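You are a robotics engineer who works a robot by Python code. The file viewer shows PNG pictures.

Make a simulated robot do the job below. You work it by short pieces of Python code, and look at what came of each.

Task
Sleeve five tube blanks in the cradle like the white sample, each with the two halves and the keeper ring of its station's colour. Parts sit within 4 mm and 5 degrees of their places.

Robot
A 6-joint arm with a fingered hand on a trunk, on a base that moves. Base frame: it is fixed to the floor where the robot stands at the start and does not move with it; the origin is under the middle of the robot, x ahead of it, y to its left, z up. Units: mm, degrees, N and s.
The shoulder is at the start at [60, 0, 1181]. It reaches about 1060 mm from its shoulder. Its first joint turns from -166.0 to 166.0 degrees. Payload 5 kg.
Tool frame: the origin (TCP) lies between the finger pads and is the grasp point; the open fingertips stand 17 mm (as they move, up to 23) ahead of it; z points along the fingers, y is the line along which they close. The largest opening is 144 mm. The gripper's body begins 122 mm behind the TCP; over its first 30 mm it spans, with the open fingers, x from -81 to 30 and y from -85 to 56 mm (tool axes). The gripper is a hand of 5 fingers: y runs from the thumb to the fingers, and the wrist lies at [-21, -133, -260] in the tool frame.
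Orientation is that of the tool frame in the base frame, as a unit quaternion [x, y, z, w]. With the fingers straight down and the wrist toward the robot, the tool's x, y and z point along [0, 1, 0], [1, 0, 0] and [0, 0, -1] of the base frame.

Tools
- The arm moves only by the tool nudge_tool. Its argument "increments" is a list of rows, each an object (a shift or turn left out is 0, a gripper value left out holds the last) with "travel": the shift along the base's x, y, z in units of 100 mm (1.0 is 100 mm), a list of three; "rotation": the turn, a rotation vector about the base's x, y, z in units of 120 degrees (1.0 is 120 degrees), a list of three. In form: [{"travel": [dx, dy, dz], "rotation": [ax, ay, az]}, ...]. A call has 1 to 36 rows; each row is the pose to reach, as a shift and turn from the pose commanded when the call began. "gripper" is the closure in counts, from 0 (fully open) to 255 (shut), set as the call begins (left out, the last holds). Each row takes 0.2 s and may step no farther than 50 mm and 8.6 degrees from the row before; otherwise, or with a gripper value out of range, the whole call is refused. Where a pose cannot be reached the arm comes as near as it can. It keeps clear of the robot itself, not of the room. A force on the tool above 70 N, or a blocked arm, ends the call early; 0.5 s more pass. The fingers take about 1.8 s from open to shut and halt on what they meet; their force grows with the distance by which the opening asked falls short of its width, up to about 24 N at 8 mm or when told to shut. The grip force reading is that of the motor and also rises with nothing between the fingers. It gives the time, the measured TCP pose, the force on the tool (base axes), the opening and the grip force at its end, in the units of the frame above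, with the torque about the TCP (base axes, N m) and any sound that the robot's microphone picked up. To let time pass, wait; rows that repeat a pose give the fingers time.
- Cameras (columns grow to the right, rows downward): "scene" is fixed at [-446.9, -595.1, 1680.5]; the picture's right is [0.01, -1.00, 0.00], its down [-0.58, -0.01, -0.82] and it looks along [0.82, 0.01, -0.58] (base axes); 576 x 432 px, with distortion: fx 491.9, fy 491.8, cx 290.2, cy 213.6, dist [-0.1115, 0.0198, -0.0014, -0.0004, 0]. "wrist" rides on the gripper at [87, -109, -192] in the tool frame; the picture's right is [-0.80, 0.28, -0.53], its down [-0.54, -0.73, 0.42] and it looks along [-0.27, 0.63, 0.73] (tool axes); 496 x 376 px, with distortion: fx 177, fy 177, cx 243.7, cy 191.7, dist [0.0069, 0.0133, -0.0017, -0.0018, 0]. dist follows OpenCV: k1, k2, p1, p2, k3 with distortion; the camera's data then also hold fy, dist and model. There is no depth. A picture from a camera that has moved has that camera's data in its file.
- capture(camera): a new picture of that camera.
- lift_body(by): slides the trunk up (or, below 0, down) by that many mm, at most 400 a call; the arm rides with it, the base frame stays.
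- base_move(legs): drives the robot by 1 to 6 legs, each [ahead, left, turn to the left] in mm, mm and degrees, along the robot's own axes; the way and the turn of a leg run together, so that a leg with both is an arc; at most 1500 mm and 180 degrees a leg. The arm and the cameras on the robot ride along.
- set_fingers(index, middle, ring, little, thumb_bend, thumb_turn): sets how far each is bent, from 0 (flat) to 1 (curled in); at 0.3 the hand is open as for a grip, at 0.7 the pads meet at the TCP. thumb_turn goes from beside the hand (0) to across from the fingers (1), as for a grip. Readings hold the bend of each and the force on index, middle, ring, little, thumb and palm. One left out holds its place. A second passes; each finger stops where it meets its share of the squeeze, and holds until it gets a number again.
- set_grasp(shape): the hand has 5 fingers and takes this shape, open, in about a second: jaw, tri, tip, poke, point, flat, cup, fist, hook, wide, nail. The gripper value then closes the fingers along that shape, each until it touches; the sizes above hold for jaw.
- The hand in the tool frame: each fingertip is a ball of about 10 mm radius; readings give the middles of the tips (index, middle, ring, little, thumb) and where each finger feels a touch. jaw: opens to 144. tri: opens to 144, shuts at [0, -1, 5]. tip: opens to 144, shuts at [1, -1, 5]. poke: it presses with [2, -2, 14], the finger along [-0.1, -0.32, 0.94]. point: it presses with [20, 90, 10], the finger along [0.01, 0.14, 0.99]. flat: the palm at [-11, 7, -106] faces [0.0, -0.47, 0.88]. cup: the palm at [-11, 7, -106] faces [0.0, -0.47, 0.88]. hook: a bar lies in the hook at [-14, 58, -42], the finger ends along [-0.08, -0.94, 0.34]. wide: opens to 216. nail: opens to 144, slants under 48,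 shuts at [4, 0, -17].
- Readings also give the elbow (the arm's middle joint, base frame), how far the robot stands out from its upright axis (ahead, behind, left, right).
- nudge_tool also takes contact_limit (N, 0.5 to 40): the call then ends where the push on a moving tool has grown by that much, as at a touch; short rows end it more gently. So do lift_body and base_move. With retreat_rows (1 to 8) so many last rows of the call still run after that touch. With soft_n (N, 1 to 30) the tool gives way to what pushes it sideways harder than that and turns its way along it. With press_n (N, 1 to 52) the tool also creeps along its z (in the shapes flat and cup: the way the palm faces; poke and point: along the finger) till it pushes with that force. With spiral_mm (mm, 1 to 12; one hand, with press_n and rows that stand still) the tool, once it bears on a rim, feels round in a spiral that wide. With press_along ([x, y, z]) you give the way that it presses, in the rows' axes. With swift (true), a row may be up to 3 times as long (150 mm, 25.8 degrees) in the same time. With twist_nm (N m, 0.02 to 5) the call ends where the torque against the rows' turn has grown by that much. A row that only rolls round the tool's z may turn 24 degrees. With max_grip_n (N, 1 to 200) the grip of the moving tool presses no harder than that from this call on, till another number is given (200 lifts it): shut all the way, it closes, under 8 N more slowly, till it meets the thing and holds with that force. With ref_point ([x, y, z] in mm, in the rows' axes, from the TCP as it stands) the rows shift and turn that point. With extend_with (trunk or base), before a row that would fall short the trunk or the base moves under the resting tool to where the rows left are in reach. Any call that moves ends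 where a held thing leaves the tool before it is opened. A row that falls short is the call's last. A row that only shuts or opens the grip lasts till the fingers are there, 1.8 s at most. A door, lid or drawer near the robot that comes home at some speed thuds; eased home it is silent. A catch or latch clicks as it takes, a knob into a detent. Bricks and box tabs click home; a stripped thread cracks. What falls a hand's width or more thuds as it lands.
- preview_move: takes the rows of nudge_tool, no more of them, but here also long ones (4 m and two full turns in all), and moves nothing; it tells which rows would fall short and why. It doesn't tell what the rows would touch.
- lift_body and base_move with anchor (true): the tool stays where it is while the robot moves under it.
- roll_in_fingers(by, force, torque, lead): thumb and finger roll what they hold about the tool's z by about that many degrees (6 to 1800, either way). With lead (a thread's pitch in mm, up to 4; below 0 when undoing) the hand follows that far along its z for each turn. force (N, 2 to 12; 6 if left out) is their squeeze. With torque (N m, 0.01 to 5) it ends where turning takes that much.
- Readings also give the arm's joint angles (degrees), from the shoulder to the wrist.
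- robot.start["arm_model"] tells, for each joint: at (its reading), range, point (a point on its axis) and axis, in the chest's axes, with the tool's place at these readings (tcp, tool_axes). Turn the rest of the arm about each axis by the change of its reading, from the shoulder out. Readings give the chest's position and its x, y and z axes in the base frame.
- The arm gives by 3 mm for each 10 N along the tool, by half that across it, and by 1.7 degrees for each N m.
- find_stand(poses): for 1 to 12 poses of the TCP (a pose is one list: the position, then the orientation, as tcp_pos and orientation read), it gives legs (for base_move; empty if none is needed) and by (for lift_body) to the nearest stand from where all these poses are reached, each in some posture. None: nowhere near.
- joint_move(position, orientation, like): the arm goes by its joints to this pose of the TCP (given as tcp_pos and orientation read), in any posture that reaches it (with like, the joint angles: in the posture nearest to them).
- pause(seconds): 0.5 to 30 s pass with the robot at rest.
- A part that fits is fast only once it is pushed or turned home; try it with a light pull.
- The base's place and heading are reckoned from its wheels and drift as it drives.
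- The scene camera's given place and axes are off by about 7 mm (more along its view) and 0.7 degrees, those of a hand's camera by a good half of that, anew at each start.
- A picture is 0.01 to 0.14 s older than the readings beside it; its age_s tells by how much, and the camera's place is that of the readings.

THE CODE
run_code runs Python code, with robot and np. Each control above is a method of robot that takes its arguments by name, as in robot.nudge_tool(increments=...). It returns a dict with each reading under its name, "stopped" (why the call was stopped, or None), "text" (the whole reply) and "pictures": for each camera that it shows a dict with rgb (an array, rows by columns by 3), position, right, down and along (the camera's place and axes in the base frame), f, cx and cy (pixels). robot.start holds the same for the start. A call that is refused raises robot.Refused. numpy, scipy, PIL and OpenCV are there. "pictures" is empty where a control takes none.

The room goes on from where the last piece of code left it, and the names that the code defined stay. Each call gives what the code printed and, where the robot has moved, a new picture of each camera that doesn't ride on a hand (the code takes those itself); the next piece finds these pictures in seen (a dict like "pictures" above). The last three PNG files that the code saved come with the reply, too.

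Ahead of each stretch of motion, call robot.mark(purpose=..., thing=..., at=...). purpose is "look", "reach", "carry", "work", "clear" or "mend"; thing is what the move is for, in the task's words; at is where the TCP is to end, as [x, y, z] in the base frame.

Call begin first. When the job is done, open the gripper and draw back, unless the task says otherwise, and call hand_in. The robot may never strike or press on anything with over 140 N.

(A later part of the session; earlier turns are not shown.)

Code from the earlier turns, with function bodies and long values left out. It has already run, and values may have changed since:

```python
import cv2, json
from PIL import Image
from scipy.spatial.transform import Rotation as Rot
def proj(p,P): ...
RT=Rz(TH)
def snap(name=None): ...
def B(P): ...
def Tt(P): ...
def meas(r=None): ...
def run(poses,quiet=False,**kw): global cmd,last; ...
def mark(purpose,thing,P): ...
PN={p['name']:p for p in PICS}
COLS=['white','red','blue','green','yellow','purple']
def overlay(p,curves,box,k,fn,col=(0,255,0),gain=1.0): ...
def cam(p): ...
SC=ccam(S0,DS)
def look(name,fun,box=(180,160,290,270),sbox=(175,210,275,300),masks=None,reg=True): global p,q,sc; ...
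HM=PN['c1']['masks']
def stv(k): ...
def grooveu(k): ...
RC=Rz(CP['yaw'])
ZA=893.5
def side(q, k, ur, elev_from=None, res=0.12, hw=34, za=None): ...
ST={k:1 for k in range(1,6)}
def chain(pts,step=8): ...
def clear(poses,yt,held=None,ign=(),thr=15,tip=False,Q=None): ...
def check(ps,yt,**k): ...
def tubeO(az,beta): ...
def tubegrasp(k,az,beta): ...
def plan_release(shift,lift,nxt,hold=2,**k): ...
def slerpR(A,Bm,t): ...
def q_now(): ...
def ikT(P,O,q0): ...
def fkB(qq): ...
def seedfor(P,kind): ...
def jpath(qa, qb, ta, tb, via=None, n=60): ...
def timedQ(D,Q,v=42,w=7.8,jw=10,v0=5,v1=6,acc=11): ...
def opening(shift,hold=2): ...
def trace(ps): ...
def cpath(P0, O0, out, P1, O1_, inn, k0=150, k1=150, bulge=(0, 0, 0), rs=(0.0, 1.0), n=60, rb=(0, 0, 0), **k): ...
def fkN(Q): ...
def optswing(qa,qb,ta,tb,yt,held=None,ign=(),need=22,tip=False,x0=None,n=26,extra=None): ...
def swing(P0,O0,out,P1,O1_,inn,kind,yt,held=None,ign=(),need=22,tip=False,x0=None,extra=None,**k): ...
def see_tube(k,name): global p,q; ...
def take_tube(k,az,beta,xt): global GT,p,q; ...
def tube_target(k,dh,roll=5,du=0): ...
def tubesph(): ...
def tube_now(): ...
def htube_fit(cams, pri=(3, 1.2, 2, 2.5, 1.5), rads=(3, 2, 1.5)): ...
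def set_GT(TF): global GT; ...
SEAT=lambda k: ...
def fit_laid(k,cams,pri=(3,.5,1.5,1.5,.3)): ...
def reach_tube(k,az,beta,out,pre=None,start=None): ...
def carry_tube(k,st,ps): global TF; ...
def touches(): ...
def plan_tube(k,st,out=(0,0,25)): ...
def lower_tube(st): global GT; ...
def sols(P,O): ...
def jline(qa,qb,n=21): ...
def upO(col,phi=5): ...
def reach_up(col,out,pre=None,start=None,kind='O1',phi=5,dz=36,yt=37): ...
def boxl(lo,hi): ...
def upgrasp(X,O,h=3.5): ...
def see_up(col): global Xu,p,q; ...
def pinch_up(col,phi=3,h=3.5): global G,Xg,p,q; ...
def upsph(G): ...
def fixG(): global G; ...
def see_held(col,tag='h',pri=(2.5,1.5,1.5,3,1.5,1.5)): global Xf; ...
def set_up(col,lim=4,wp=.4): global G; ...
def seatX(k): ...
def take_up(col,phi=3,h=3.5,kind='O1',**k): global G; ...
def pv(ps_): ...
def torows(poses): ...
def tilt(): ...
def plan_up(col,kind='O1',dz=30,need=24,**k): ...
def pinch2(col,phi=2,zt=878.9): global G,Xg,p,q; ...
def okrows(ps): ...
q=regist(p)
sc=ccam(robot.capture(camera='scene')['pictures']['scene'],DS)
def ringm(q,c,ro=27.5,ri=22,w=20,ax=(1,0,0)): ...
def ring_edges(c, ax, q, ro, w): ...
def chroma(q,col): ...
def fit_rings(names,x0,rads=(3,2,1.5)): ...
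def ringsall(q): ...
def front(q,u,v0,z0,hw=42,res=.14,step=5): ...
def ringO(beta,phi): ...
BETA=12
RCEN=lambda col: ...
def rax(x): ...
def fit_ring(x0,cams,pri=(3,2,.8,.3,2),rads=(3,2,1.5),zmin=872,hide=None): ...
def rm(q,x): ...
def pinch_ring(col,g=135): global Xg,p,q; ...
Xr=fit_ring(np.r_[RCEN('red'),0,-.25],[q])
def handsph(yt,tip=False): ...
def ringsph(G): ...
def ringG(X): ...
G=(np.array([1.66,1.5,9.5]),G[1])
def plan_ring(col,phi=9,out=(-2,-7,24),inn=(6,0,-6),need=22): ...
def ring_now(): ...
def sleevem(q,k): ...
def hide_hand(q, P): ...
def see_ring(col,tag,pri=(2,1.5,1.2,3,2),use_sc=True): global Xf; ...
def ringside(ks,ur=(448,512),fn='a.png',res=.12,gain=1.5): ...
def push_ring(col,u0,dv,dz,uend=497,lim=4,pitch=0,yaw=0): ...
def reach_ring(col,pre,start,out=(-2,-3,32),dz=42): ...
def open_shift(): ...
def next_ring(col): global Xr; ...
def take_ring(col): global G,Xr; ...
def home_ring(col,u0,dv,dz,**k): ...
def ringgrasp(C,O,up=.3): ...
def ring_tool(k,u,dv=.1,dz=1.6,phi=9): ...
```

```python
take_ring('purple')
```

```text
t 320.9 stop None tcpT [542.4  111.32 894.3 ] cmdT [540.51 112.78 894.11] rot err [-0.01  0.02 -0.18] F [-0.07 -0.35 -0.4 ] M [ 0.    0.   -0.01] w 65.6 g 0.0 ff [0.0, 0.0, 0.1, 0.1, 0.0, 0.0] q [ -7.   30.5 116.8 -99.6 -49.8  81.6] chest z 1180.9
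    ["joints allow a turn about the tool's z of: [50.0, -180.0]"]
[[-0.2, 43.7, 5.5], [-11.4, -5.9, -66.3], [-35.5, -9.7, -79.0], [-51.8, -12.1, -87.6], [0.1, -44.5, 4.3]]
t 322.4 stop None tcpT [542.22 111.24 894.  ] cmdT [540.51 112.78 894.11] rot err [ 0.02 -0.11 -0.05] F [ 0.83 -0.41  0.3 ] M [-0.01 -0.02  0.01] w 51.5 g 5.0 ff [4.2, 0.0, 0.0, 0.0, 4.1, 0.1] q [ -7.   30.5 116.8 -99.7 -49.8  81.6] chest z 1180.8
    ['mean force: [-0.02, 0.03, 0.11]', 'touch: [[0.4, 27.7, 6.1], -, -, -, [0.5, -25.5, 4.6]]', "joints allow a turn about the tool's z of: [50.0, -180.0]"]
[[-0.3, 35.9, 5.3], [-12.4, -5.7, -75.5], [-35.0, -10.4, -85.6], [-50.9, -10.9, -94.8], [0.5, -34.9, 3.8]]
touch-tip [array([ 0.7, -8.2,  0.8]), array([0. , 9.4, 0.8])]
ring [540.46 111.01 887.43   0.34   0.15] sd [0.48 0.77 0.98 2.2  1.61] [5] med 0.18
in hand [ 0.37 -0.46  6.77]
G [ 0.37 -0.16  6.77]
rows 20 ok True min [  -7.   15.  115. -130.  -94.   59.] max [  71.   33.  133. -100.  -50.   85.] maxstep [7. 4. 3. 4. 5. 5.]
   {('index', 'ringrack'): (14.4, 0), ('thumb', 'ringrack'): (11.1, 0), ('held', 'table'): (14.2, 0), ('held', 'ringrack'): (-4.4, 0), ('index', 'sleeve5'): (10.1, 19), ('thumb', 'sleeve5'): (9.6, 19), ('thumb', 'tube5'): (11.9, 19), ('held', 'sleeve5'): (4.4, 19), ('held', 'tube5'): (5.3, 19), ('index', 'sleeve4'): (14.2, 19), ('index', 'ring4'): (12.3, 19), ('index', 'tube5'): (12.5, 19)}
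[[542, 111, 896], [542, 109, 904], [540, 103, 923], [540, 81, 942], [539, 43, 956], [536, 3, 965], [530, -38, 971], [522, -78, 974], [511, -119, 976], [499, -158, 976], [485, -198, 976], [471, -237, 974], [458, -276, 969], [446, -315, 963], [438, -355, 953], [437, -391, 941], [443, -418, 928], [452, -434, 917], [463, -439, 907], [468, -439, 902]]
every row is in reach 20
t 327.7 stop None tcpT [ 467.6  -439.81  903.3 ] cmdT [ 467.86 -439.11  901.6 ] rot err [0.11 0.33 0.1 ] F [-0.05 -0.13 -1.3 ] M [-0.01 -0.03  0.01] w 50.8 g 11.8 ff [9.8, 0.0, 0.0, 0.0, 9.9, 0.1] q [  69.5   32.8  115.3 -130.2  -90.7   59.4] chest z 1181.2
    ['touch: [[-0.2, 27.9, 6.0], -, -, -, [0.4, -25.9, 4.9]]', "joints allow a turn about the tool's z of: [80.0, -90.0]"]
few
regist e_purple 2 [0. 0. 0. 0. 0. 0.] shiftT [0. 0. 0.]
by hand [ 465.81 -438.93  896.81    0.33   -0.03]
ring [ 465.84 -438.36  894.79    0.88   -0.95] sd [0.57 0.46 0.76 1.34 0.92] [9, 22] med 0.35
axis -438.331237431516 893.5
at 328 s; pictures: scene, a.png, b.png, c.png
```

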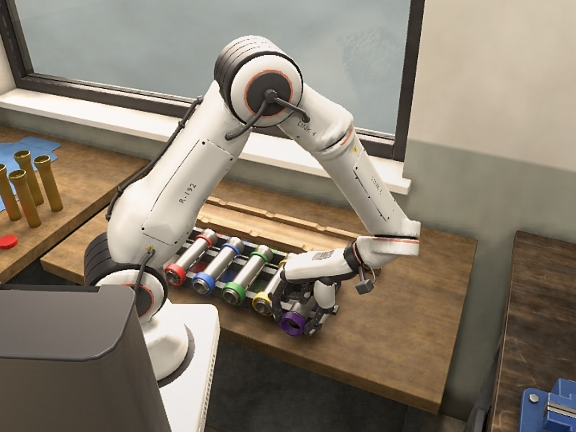

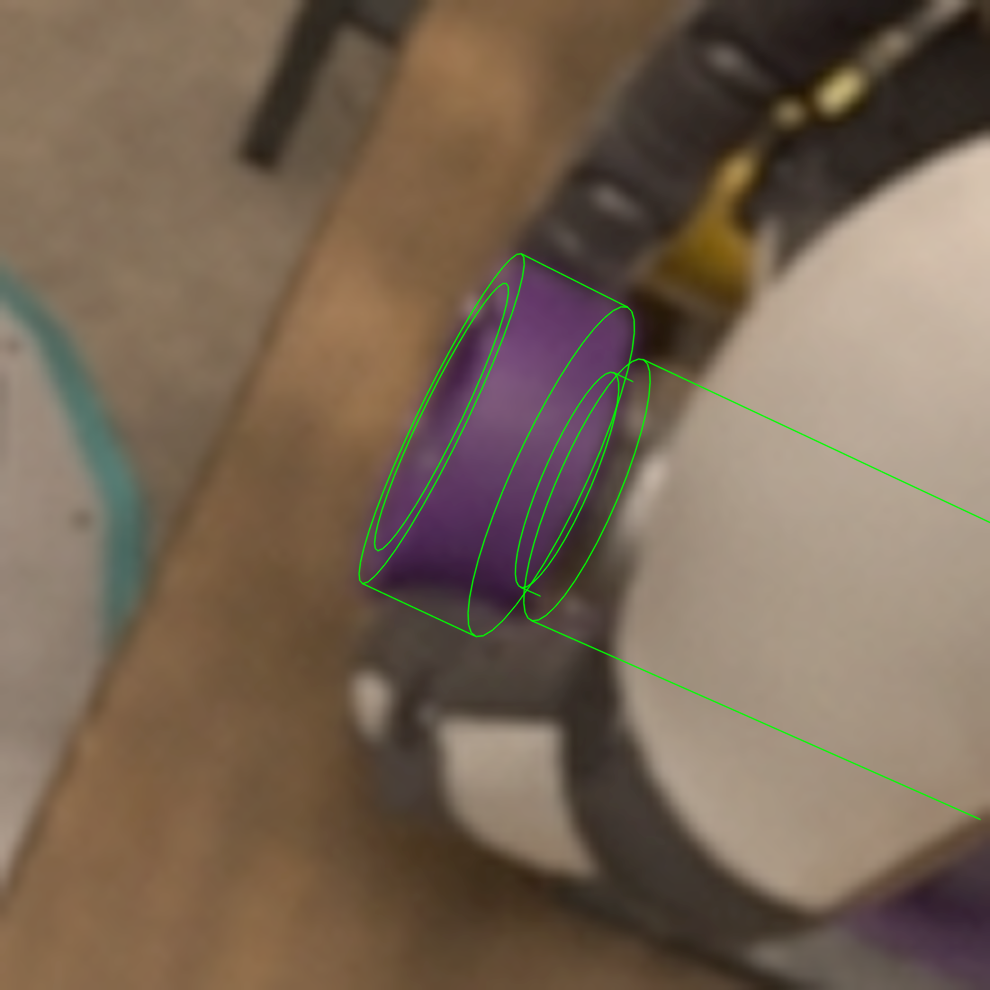

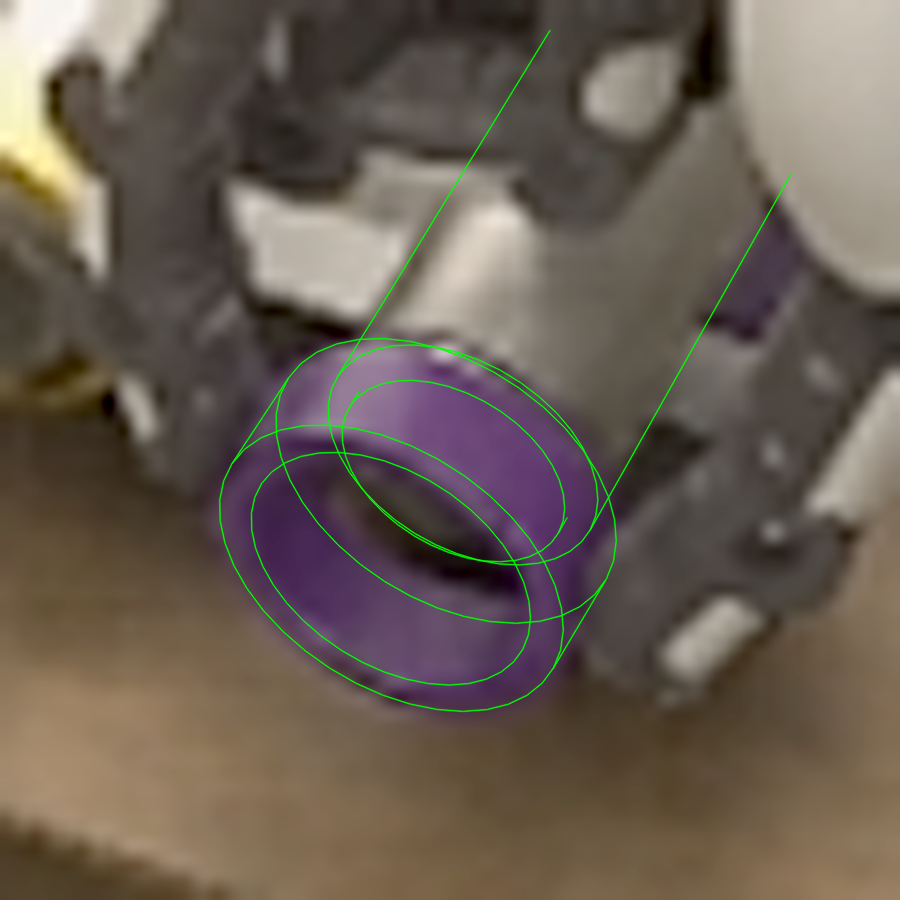

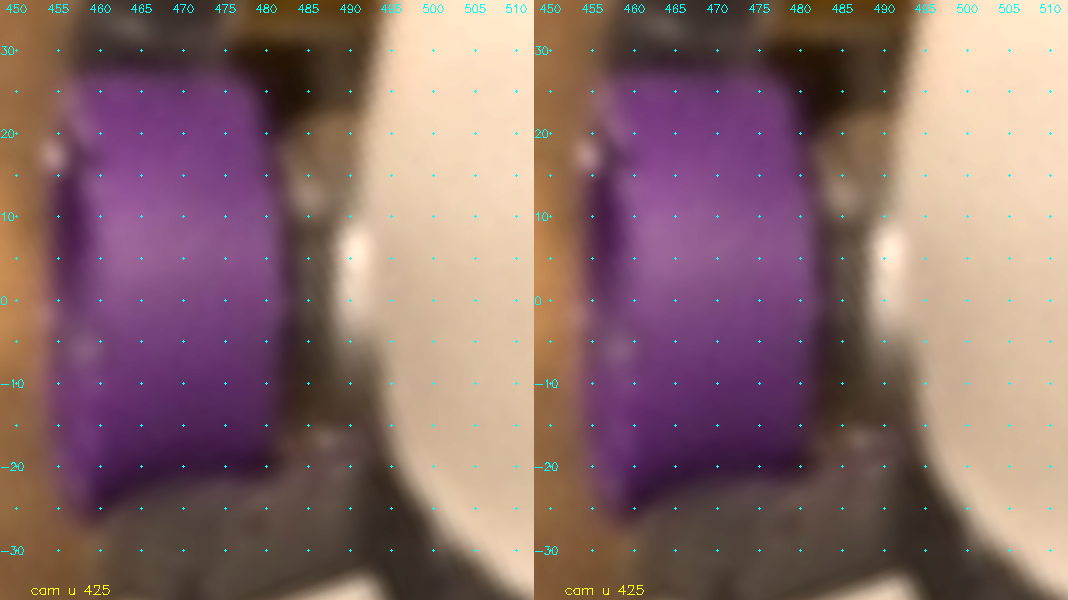

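```python
home_ring('purple',465.9,.5,.1,pitch=-.5,uend=497.5)
```

```text
t 330.1 stop None tcpT [ 496.96 -438.71  903.5 ] cmdT [ 498.25 -439.38  903.42] rot err [-0.14  0.1   0.12] F [-1.22 -0.2   0.5 ] M [-0.02  0.02 -0.07] w 50.8 g 11.9 ff [10.3, 0.0, 0.0, 0.0, 12.1, 0.0] q [  67.2   34.5  111.8 -128.   -91.8   61.4] chest z 1181.2
    ['touch: [[-0.3, 28.0, 5.6], -, -, -, [-0.8, -27.0, 5.0]]', "joints allow a turn about the tool's z of: [90.0, -90.0]"]
went [29.36  1.1   0.2 ] F_T [-1.22 -0.2   0.5 ]
few
regist p_purple 6 [0. 0. 0. 0. 0. 0.] shiftT [0. 0. 0.]
by hand [ 495.21 -437.85  897.     -0.07    0.09]
ring [ 493.57 -438.38  896.71   -3.61    3.2 ] sd [0.45 0.56 0.71 0.97 1.1 ] [7, 19] med 0.72
axis -438.331237431516 893.5
at 330 s; pictures: scene, a.png, b.png, c.png
```

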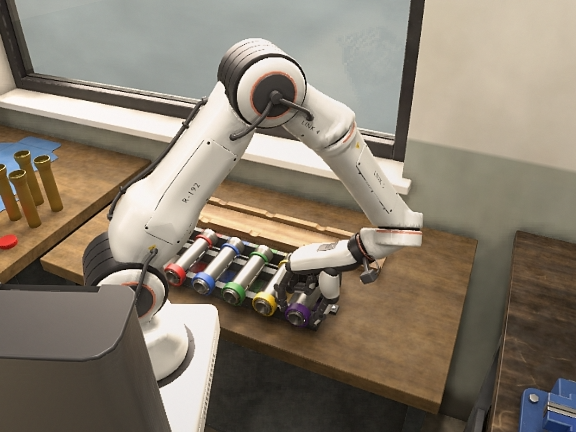

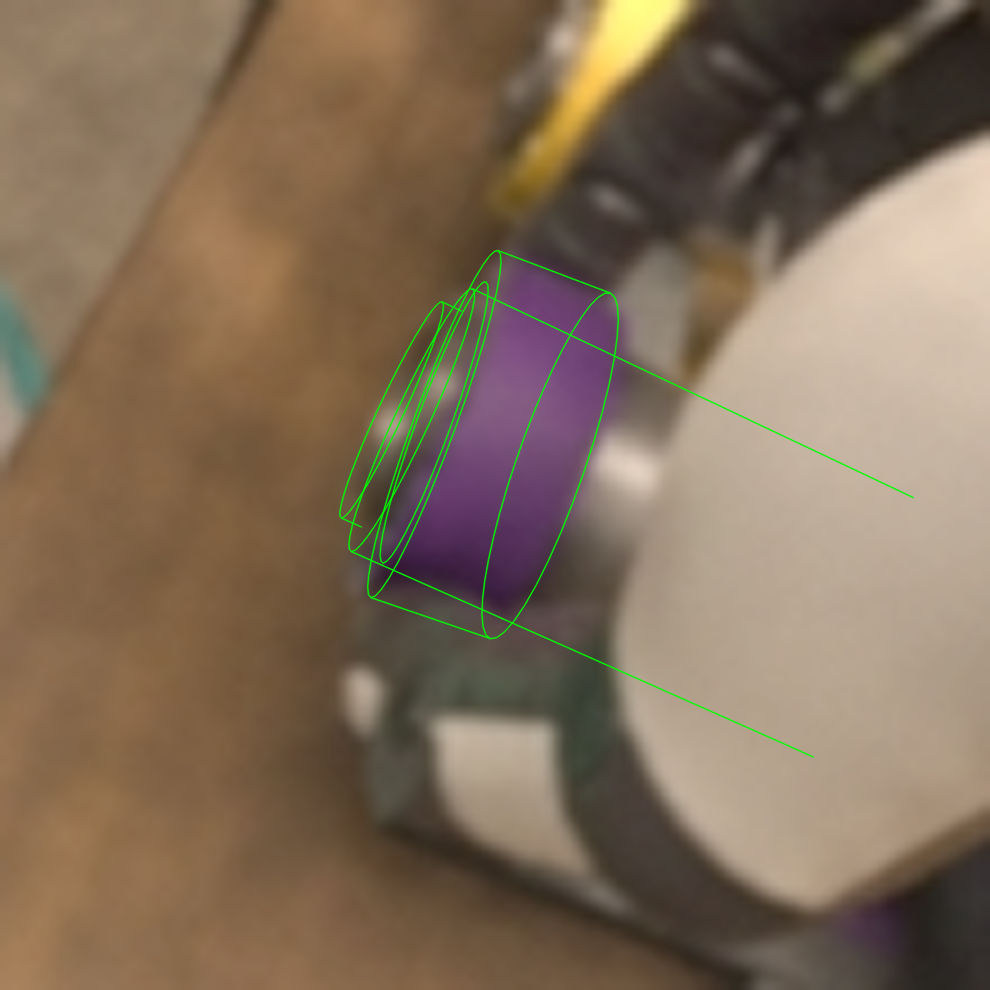

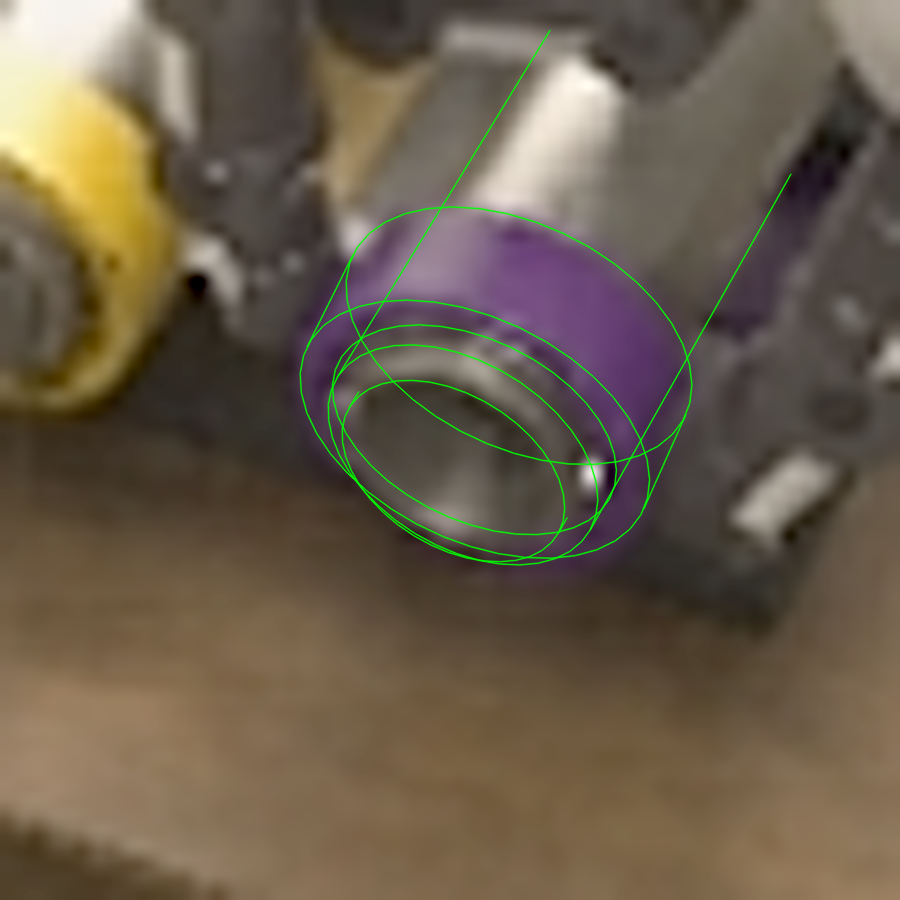

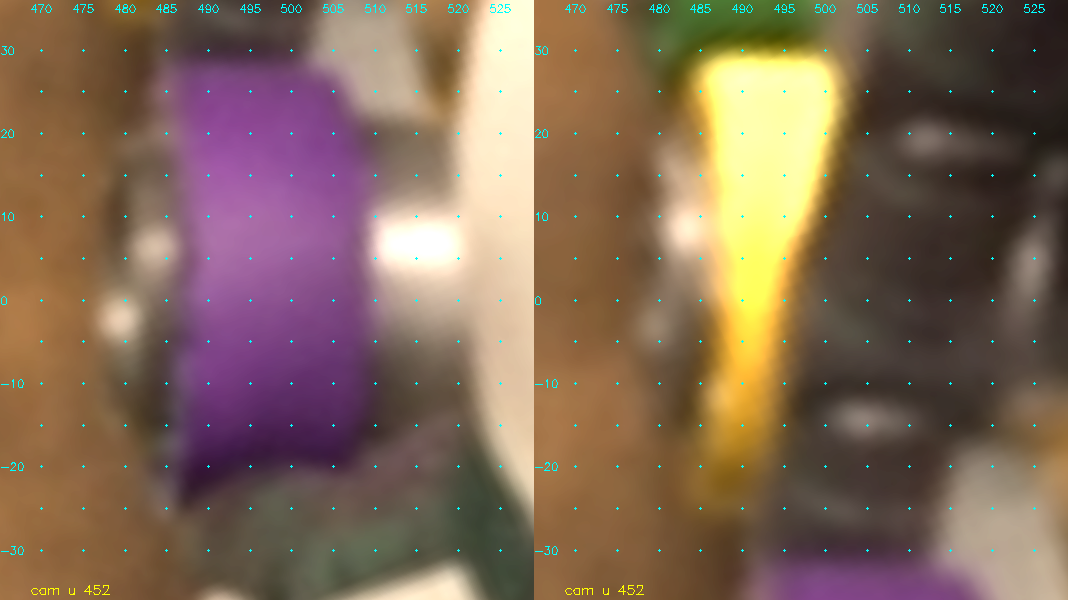

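```python
ST[5]=4
P0_,R0_=meas();qn=cam(PN['p_purple'])
def virt(P,O):
    Rb=RT@O;M=Rb@R0_.T;v=dict(qn);v['position']=B(P)+M@(qn['position']-P0_)
    for k_ in('right','down','along'): v[k_]=M@qn[k_]
    return v
SS=np.concatenate([v for k_,v in handsph(39,True).items() if k_!='camera'])
def seen_pts(P,O):
    v=virt(P,O);pts=np.array([B([u,stv(k),905]) for k in range(6) for u in(482,505,618,650)]);uv=proj(v,pts)
    ok=(uv[:,0]>12)&(uv[:,0]<484)&(uv[:,1]>12)&(uv[:,1]<364)
    Cn=B(P)+SS[:,:3]@(RT@O).T;d=pts-v['position'];L=np.linalg.norm(d,axis=1);d/=L[:,None]
    t=(Cn-v['position'])@d.T
    dist=np.linalg.norm(v['position']+d[None]*t[:,:,None]-Cn[:,None],axis=2)-SS[:,3:4]
    ok&=dist.min(0)>8;return ok.reshape(6,4),L.reshape(6,4)[:,1]
res=[]
for u in(560,600,640,680,720):
    for v in(-440,-400,-360,-320,-280):
        for z in(975,1000,1030):
            for be,ph in((12,9),(12,0),(20,0),(25,5),(20,-10)):
                ok,L=seen_pts(np.array([u,v,z],float),ringO(be,ph));res.append((-ok.sum(),round(L.mean()),u,v,z,be,ph,''.join('%x'%int(''.join(map(str,r.astype(int))),2) for r in ok)))
for r in sorted(res)[:14]: print(r)
```

```text
(np.int64(-24), 379, 680, -280, 975, 20, -10, 'ffffff')
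(np.int64(-24), 391, 680, -320, 975, 20, -10, 'ffffff')
(np.int64(-24), 394, 680, -320, 975, 20, 0, 'ffffff')
(np.int64(-24), 399, 680, -320, 1000, 12, 0, 'ffffff')
(np.int64(-24), 399, 680, -280, 1000, 20, -10, 'ffffff')
(np.int64(-24), 400, 680, -360, 975, 12, 0, 'ffffff')
(np.int64(-24), 404, 680, -360, 975, 12, 9, 'ffffff')
(np.int64(-24), 404, 680, -320, 975, 25, 5, 'ffffff')
(np.int64(-24), 407, 680, -360, 975, 20, -10, 'ffffff')
(np.int64(-24), 409, 720, -320, 975, 20, -10, 'ffffff')
(np.int64(-24), 411, 680, -320, 1000, 20, -10, 'ffffff')
(np.int64(-24), 413, 680, -360, 975, 20, 0, 'ffffff')
(np.int64(-24), 413, 680, -320, 1000, 20, 0, 'ffffff')
(np.int64(-24), 418, 680, -360, 1000, 12, 0, 'ffffff')
at 330 s; pictures: none, as the robot has not moved
```

```python
pre,P_,R_=opening(open_shift())
Pe=np.array([680,-360,985.]);Oe=ringO(12,7)
ps=pre+swing(P_,R_,[-2,-3,32],Pe,Oe,[8,3,1],'O1',39,tip=True,need=30)
check(ps,39,thr=14,tip=True);trace(ps)
if okrows(ps):
    mark('clear','purple keeper ring',Pe);run(ps,gripper=152)
    look('fin',lambda q:[],box=(20,20,300,300),sbox=(150,205,350,345),masks=HM)
    Image.fromarray(np.concatenate([np.concatenate([side(q,k,(465,665),res=.3,hw=32) for k in ks],0) for ks in((0,1,2),(3,4,5))],1)).save('c.png')
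```

```text
rows 13 ok True min [  49.   27.   90. -128. -103.   61.] max [  68.   38.  112. -114.  -92.   88.] maxstep [4. 3. 3. 3. 3. 5.]
   {('index', 'saddleF'): (8.5, 0), ('index', 'sleeve4'): (8.1, 1), ('index', 'tube4'): (11.9, 1), ('index', 'ring4'): (1.8, 1), ('index', 'sleeve5'): (10.0, 0), ('index', 'tube5'): (13.6, 0), ('index', 'ring5'): (3.5, 0), ('thumb', 'saddleF'): (-0.1, 0), ('thumb', 'sleeve5'): (6.0, 1), ('thumb', 'tube5'): (9.4, 1), ('thumb', 'ring5'): (-0.7, 1)}
[[496, -438, 904], [496, -437, 904], [495, -438, 911], [494, -440, 928], [498, -442, 954], [524, -440, 976], [559, -425, 984], [592, -405, 982], [620, -388, 980], [643, -376, 981], [661, -367, 983], [674, -362, 984], [680, -360, 985]]
every row is in reach 13
t 334.0 stop None tcpT [ 681.82 -359.53  984.9 ] cmdT [ 680. -360.  985.] rot err [ 0.21 -0.28 -0.13] F [0.51 1.09 0.1 ] M [0.01 0.02 0.04] w 59.0 g 0.0 ff [0.1, 0.1, 0.0, 0.1, 0.1, 0.1] q [  48.7   37.9   89.8 -113.5 -103.2   87.2] chest z 1180.3
    ["joints allow a turn about the tool's z of: [100.0, -130.0]"]
regist fin 212 [-0.12 -0.06  0.03 -0.93  0.18 -0.3 ] shiftT [-0.79 -0.54 -0.28]
at 334 s; pictures: scene, a.png, b.png, c.png
```

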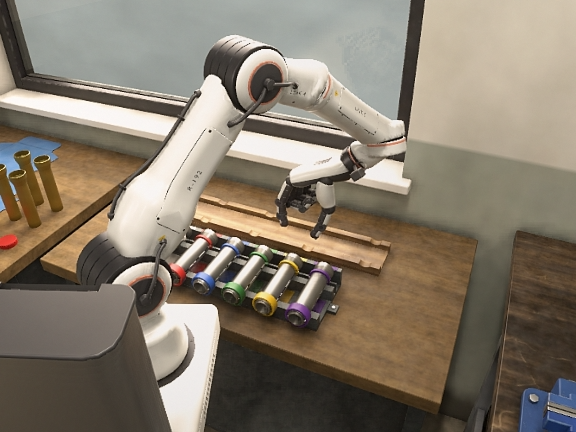

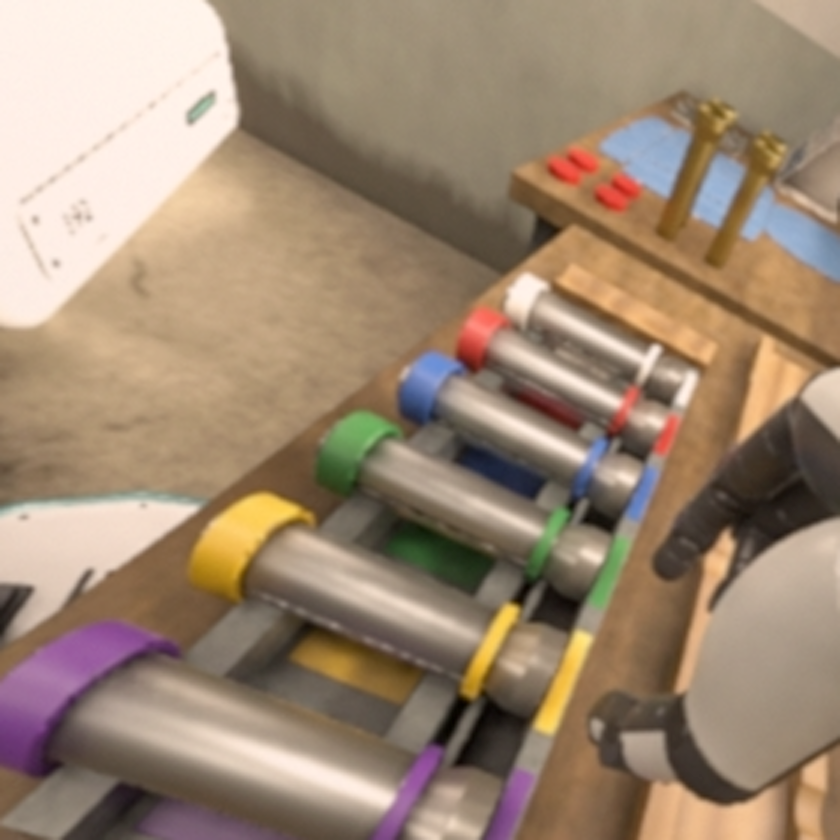

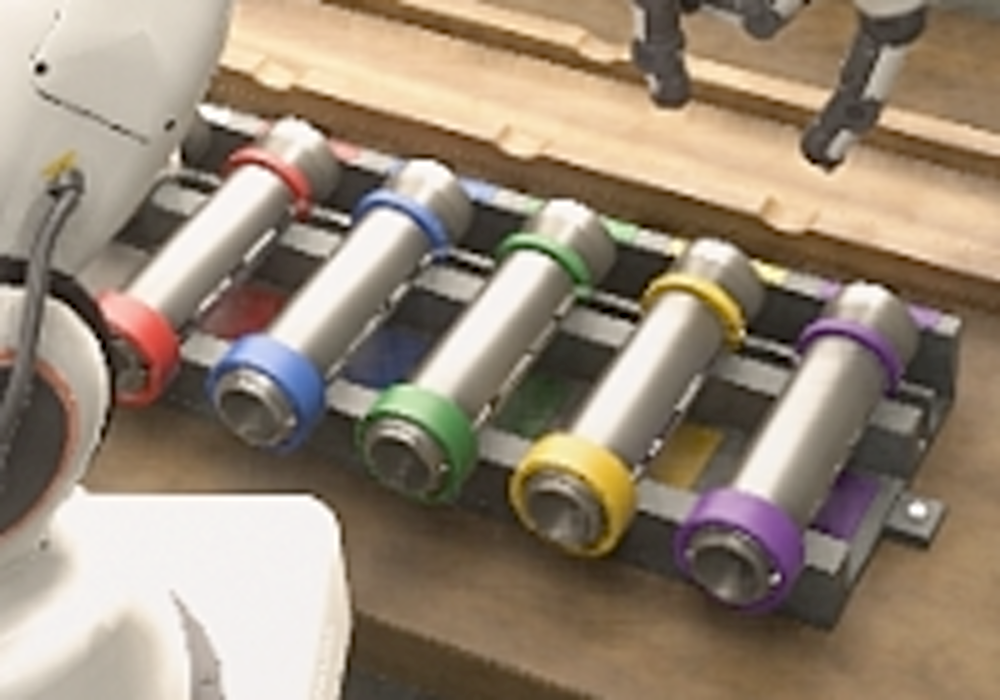

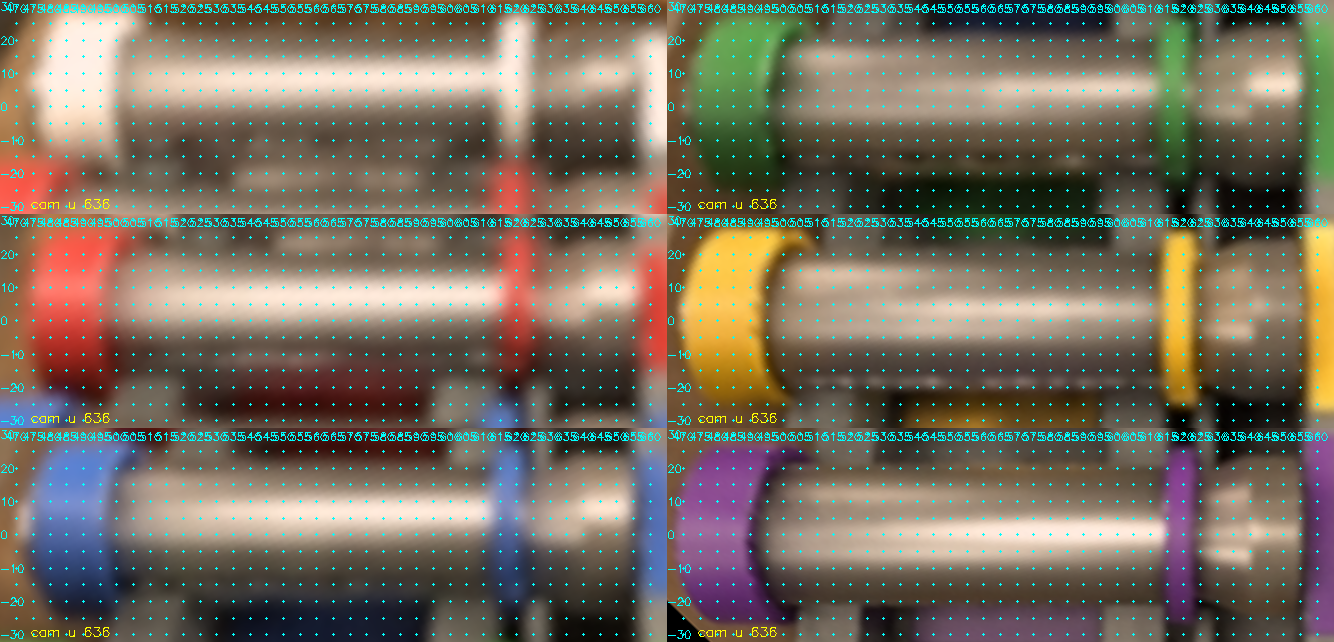

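```python
ims=[snap('fin%d'%i)['rgb'].astype(np.float32) for i in range(8)]
scs=[robot.capture(camera='scene')['pictures']['scene']['rgb'].astype(np.float32) for i in range(8)]
qa=dict(q);qa['rgb']=np.mean(ims,0).round().astype(np.uint8);sa=dict(sc);sa['rgb']=np.mean(scs,0).round().astype(np.uint8)
def unroll(q,k,ur,r,ar=(-75,75),res=.2):
    # picture on the cylinder of radius r round station k's axis; angle 0 faces the camera; u is relative to the station's groove
    c=Tt(q['position'])-[0,stv(k),ZA+.7];c[0]=0;c/=np.linalg.norm(c);t=np.array([0,c[2],-c[1]])
    us=np.arange(ur[0],ur[1],res);an=np.radians(np.arange(ar[1],ar[0],-np.degrees(res/r)*1.6))
    A,U=np.meshgrid(an,us,indexing='ij')
    P=np.c_[U.ravel()+grooveu(k)-619.8,np.full(U.size,stv(k)),np.full(U.size,ZA+.7)]+r*(np.cos(A).ravel()[:,None]*c+np.sin(A).ravel()[:,None]*t)
    uv=proj(q,P@RT.T).astype(np.float32);return cv2.remap(q['rgb'],uv[:,0].reshape(U.shape),uv[:,1].reshape(U.shape),cv2.INTER_CUBIC),us
def grid(im,us,step=5):
    im=np.clip(im*1.15,0,255).astype(np.uint8)
    for u in range(int(us[0]//step+1)*step,int(us[-1]),step):
        x=int(round((u-us[0])/(us[1]-us[0])))
        for y in range(8,im.shape[0],22): cv2.circle(im,(x,y),1,(0,255,255),-1)
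        if u%10==0: cv2.putText(im,str(u),(x-12,im.shape[0]-3),0,.36,(0,255,255),1)
    return im
rows_=[]
for k in range(6):
    rows_.append(np.concatenate([grid(*unroll(qa,k,(472,517),26.5,(-30,50),.14)),grid(*unroll(qa,k,(603,635),26,(-30,51.5),.14))[:166],grid(*unroll(qa,k,(630,665),23.2,(-30,61.5),.14))[:166]][:1]+[cv2.resize(grid(*unroll(qa,k,ur,r,(-30,50),.14)),None,fx=1,fy=1) for ur,r in()],1))
def padh(L): h=min(x.shape[0] for x in L);return np.concatenate([x[-h:] for x in L],1)
im=np.concatenate([padh([grid(*unroll(qa,k,(472,517),26.5,(-30,50),.14)),grid(*unroll(qa,k,(603,635),26,(-30,52),.14)),grid(*unroll(qa,k,(630,665),23.2,(-30,62),.14)),grid(*unroll(sa,k,(472,517),26.5,(-30,50),.14))]) for k in range(6)],0)
Image.fromarray(im).save('a.png')
```

```text
at 334 s; pictures: a.png
```

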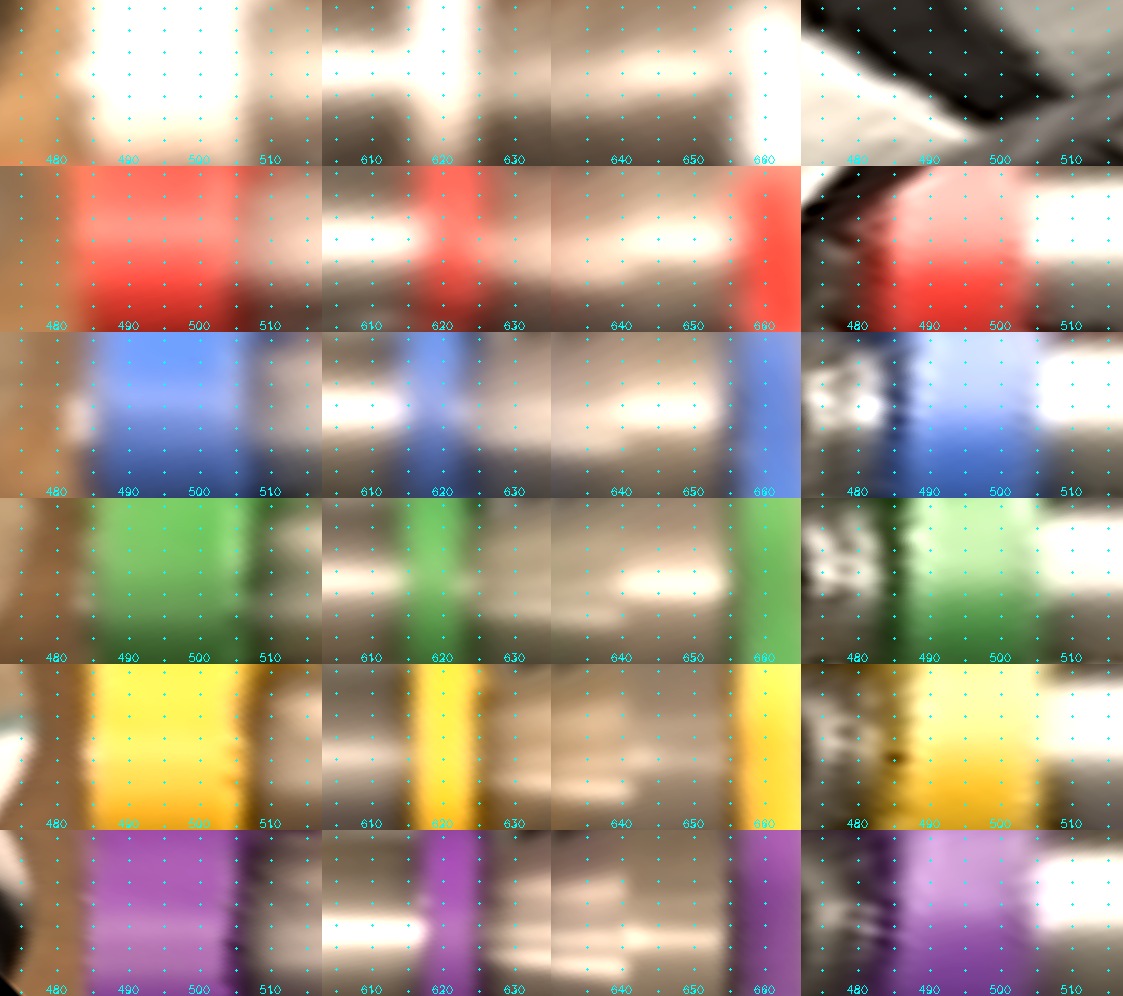

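```python
def tprof(q,k,ur=(532,590)):
    c=Tt(q['position'])-[0,stv(k),ZA];c[0]=0;d=np.linalg.norm(c);c/=d;t=np.array([0,c[2],-c[1]])
    us=np.arange(*ur,.5);ts=np.arange(-30,30,.1);T_,U=np.meshgrid(ts,us,indexing='ij')
    P=(np.c_[U.ravel(),np.full(U.size,stv(k)),np.full(U.size,ZA)]+T_.ravel()[:,None]*t)@RT.T
    uv=proj(q,P).astype(np.float32);im=cv2.remap(q['rgb'].astype(np.float32),uv[:,0].reshape(U.shape),uv[:,1].reshape(U.shape),cv2.INTER_CUBIC)
    def tt(roll,r=20.5,side_=-1):
        a=np.radians(roll);X=np.array([0,side_*r*np.cos(a),r*np.sin(a)]);return (X@t)*d/(d-X@c)
    return ts,im.mean(1),tt,np.degrees(np.arcsin(c[2])),21*d/np.sqrt(d*d-441)
def strips(cams,ks,fn):
    out=[]
    for q_,ur in cams:
        row=[]
        for k in ks:
            ts,pr,tt,e,sil=tprof(q_,k,ur);im=np.clip((pr[::-1,None,:].repeat(190,1)/255)**.6*290,0,255).astype(np.uint8)[::1]
            im=cv2.resize(im,(190,420));Y=lambda t_:int((30-t_)*7)
            for s_ in(sil,-sil): cv2.line(im,(0,Y(s_)),(25,Y(s_)),(0,255,255),1)
            sd=-1 if Tt(q_['position'])[1]<stv(k) else 1
            for ro in(-10,-5,0,5,10): cv2.line(im,(150 if ro else 120,Y(tt(ro,side_=sd))),(189,Y(tt(ro,side_=sd))),(0,255,0),1)
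            cv2.putText(im,'%s e%.0f'%(COLS[k],e),(30,14),0,.45,(255,255,0),1);row.append(im)
        out.append(np.concatenate(row,1))
    Image.fromarray(np.concatenate(out,0)).save(fn)
strips([(qa,(532,590)),(sa,(532,590))],range(6),'a.png')
strips([(cam(PN['u_green']),(560,605)),(cam(PN['s_red']),(508,535))],range(6),'b.png')
```

```text
code164:15: RuntimeWarning: invalid value encountered in power
  ts,pr,tt,e,sil=tprof(q_,k,ur);im=np.clip((pr[::-1,None,:].repeat(190,1)/255)**.6*290,0,255).astype(np.uint8)[::1]
code164:15: RuntimeWarning: invalid value encountered in cast
  ts,pr,tt,e,sil=tprof(q_,k,ur);im=np.clip((pr[::-1,None,:].repeat(190,1)/255)**.6*290,0,255).astype(np.uint8)[::1]
at 334 s; pictures: a.png, b.png
```

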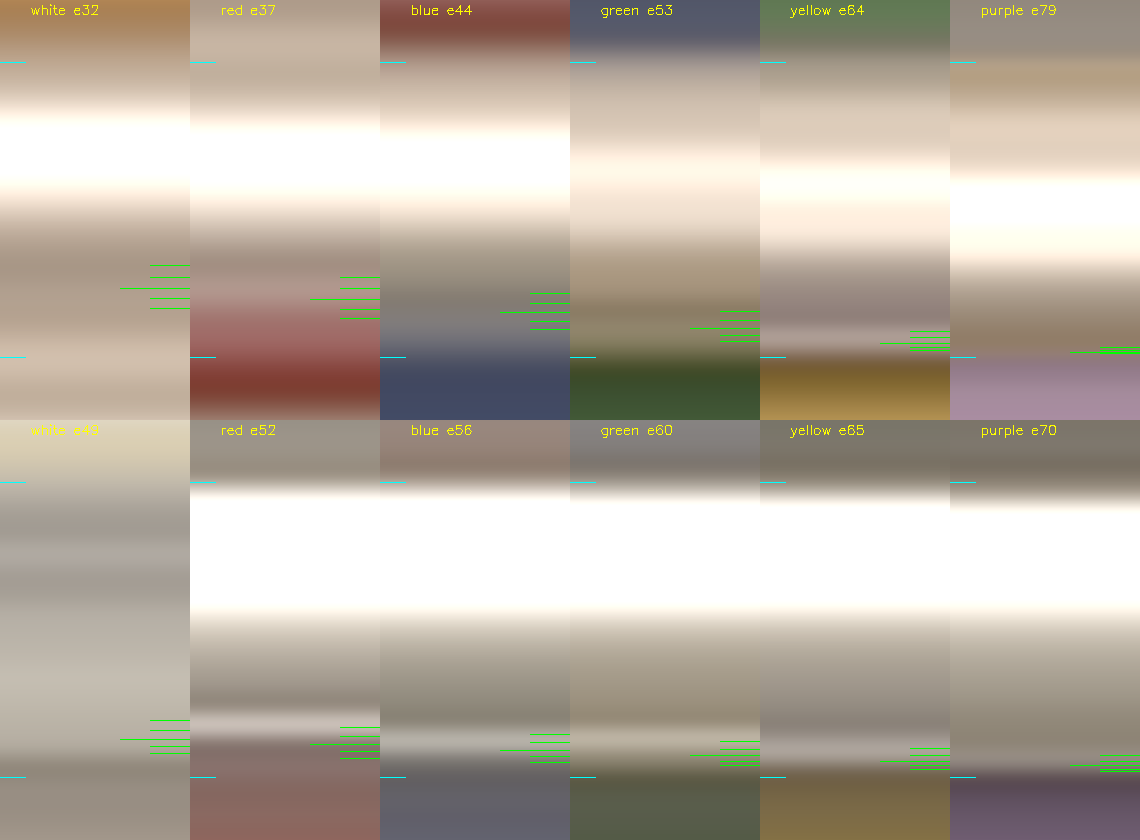

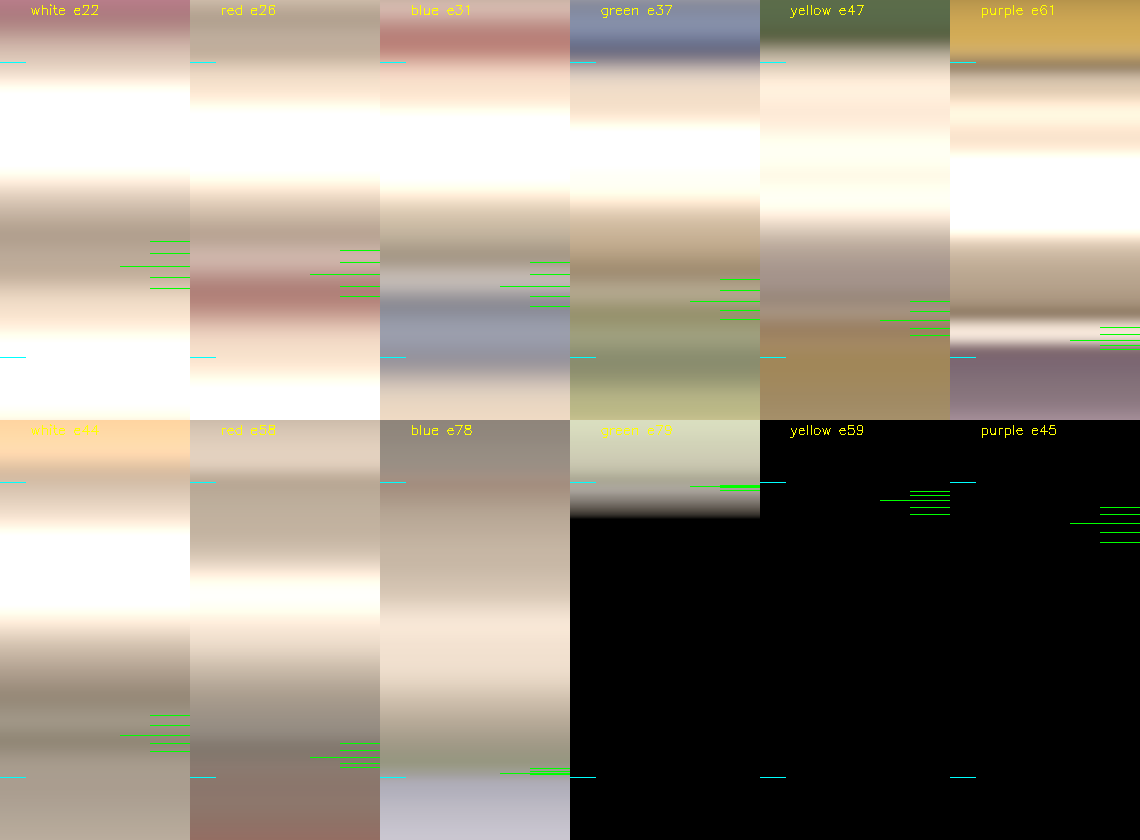

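```python
def flz(q,k,hw=9,z=22,dz=.9):
    g=grooveu(k);c=proj(q,B([g,stv(k)-12,ZA+8]))[0];x0,y0=int(c[0]-hw-6),int(c[1]-hw-6);n=2*hw+12
    im=cv2.resize(np.clip(q['rgb'][max(y0,0):y0+n,max(x0,0):x0+n]*1.35,0,255).astype(np.uint8),(390,390),interpolation=cv2.INTER_CUBIC);s_=390/n
    for ro in(-5,0,5):
        a=np.radians(ro);P=np.array([B([g+d,stv(k)-26*np.cos(a),ZA+dz+26*np.sin(a)]) for d in(-9,-5.5,5.5,9)]);uv=((proj(q,P)-[x0,y0]+.5)*s_).astype(int)
        for i in(0,2): cv2.line(im,tuple(map(int,uv[i])),tuple(map(int,uv[i+1])),(0,255,255) if ro else (0,255,0),1,cv2.LINE_AA)
    cv2.putText(im,COLS[k],(5,15),0,.5,(255,255,0),1);return im
Image.fromarray(np.concatenate([np.concatenate([flz(SC,0)]+[flz(sa,k) for k in(1,2)],1),np.concatenate([flz(sa,k) for k in(3,4,5)],1)],0)).save('a.png')
Image.fromarray(np.concatenate([np.concatenate([flz(qa,k,hw=12) for k in(0,1,2)],1),np.concatenate([flz(qa,k,hw=14) for k in(3,4,5)],1)],0)).save('b.png')
```

```text
at 334 s; pictures: a.png, b.png
```

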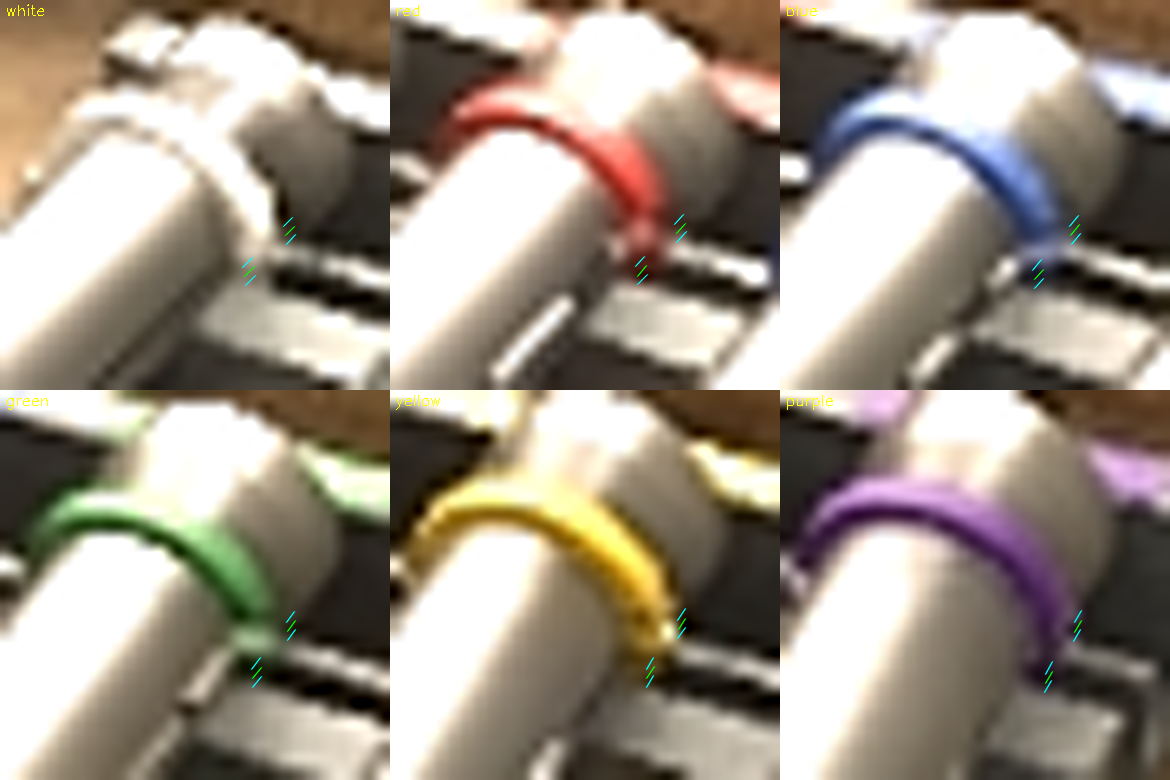

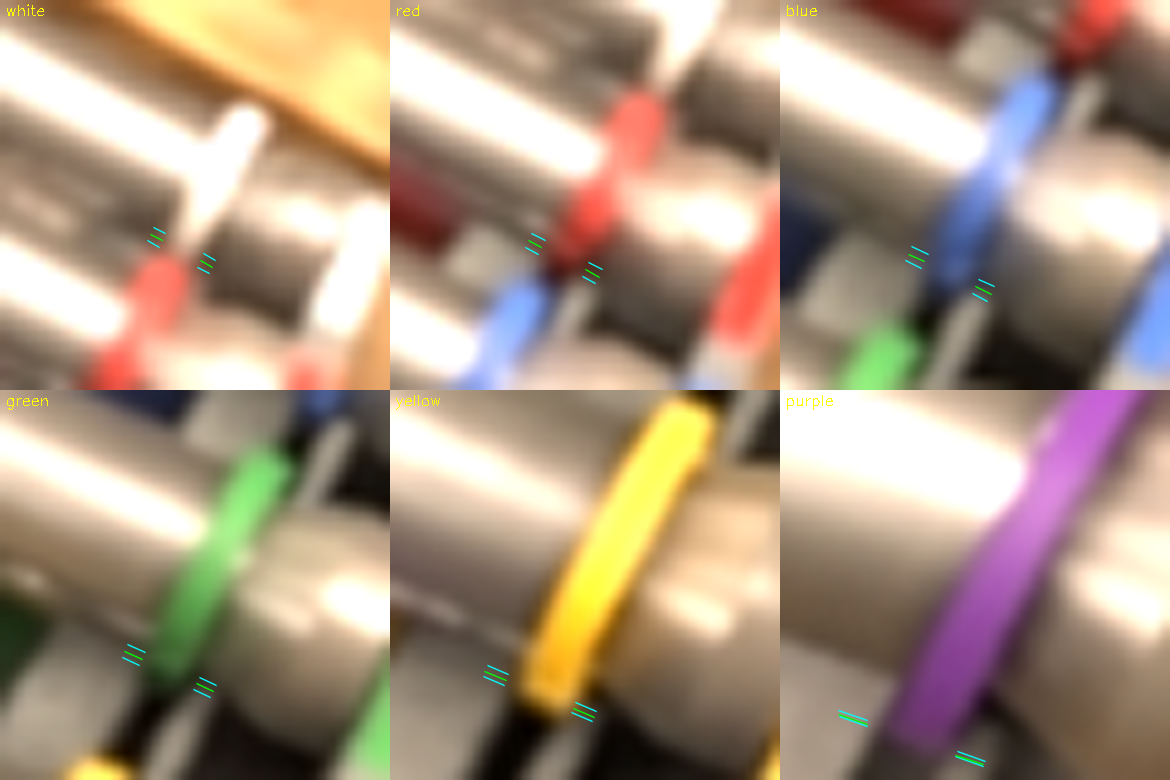

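```python
cx,cy=proj(SC,B([556,stv(3),905]))[0].round().astype(int)
def rimline(k,r=19.2,dz=.9,ro=0,sd=-1):
    a=np.radians(ro);return np.array([B([u,stv(k)+sd*r*np.cos(a),ZA+dz-sd*r*np.sin(a)]) for u in np.linspace(508,612,6)])
overlay(sa,[],(cx-75,cy-50,cx+85,cy+60),7,'a.png',gain=1.3)
ims=[]
for n,k in(('u_red',1),('gu_red',1),('h_blue',1),('h_yellow',3),('h_green',2),('f_4',3)):
    qq=cam(PN[n]);ur=(575,660) if n.endswith('u_red') else (470,555)
    im=np.clip(side(qq,k,ur,res=.2,hw=32)*1.25,0,255).astype(np.uint8)
    ts,pr,tt,e,sil=tprof(qq,k)
    for ro in(-5,0,5): cv2.line(im,(0 if ro==0 else 20,int((32-tt(ro,19.2))/.2)),(60,int((32-tt(ro,19.2))/.2)),(0,255,0),1)
    cv2.putText(im,'%s %s e%.0f'%(n,COLS[k],e),(150,30),0,.5,(255,255,0),1);ims.append(im[:,:425])
Image.fromarray(np.concatenate([np.concatenate(ims[:3],1),np.concatenate(ims[3:],1)],0)).save('b.png')
```

```text
at 334 s; pictures: a.png, b.png
```

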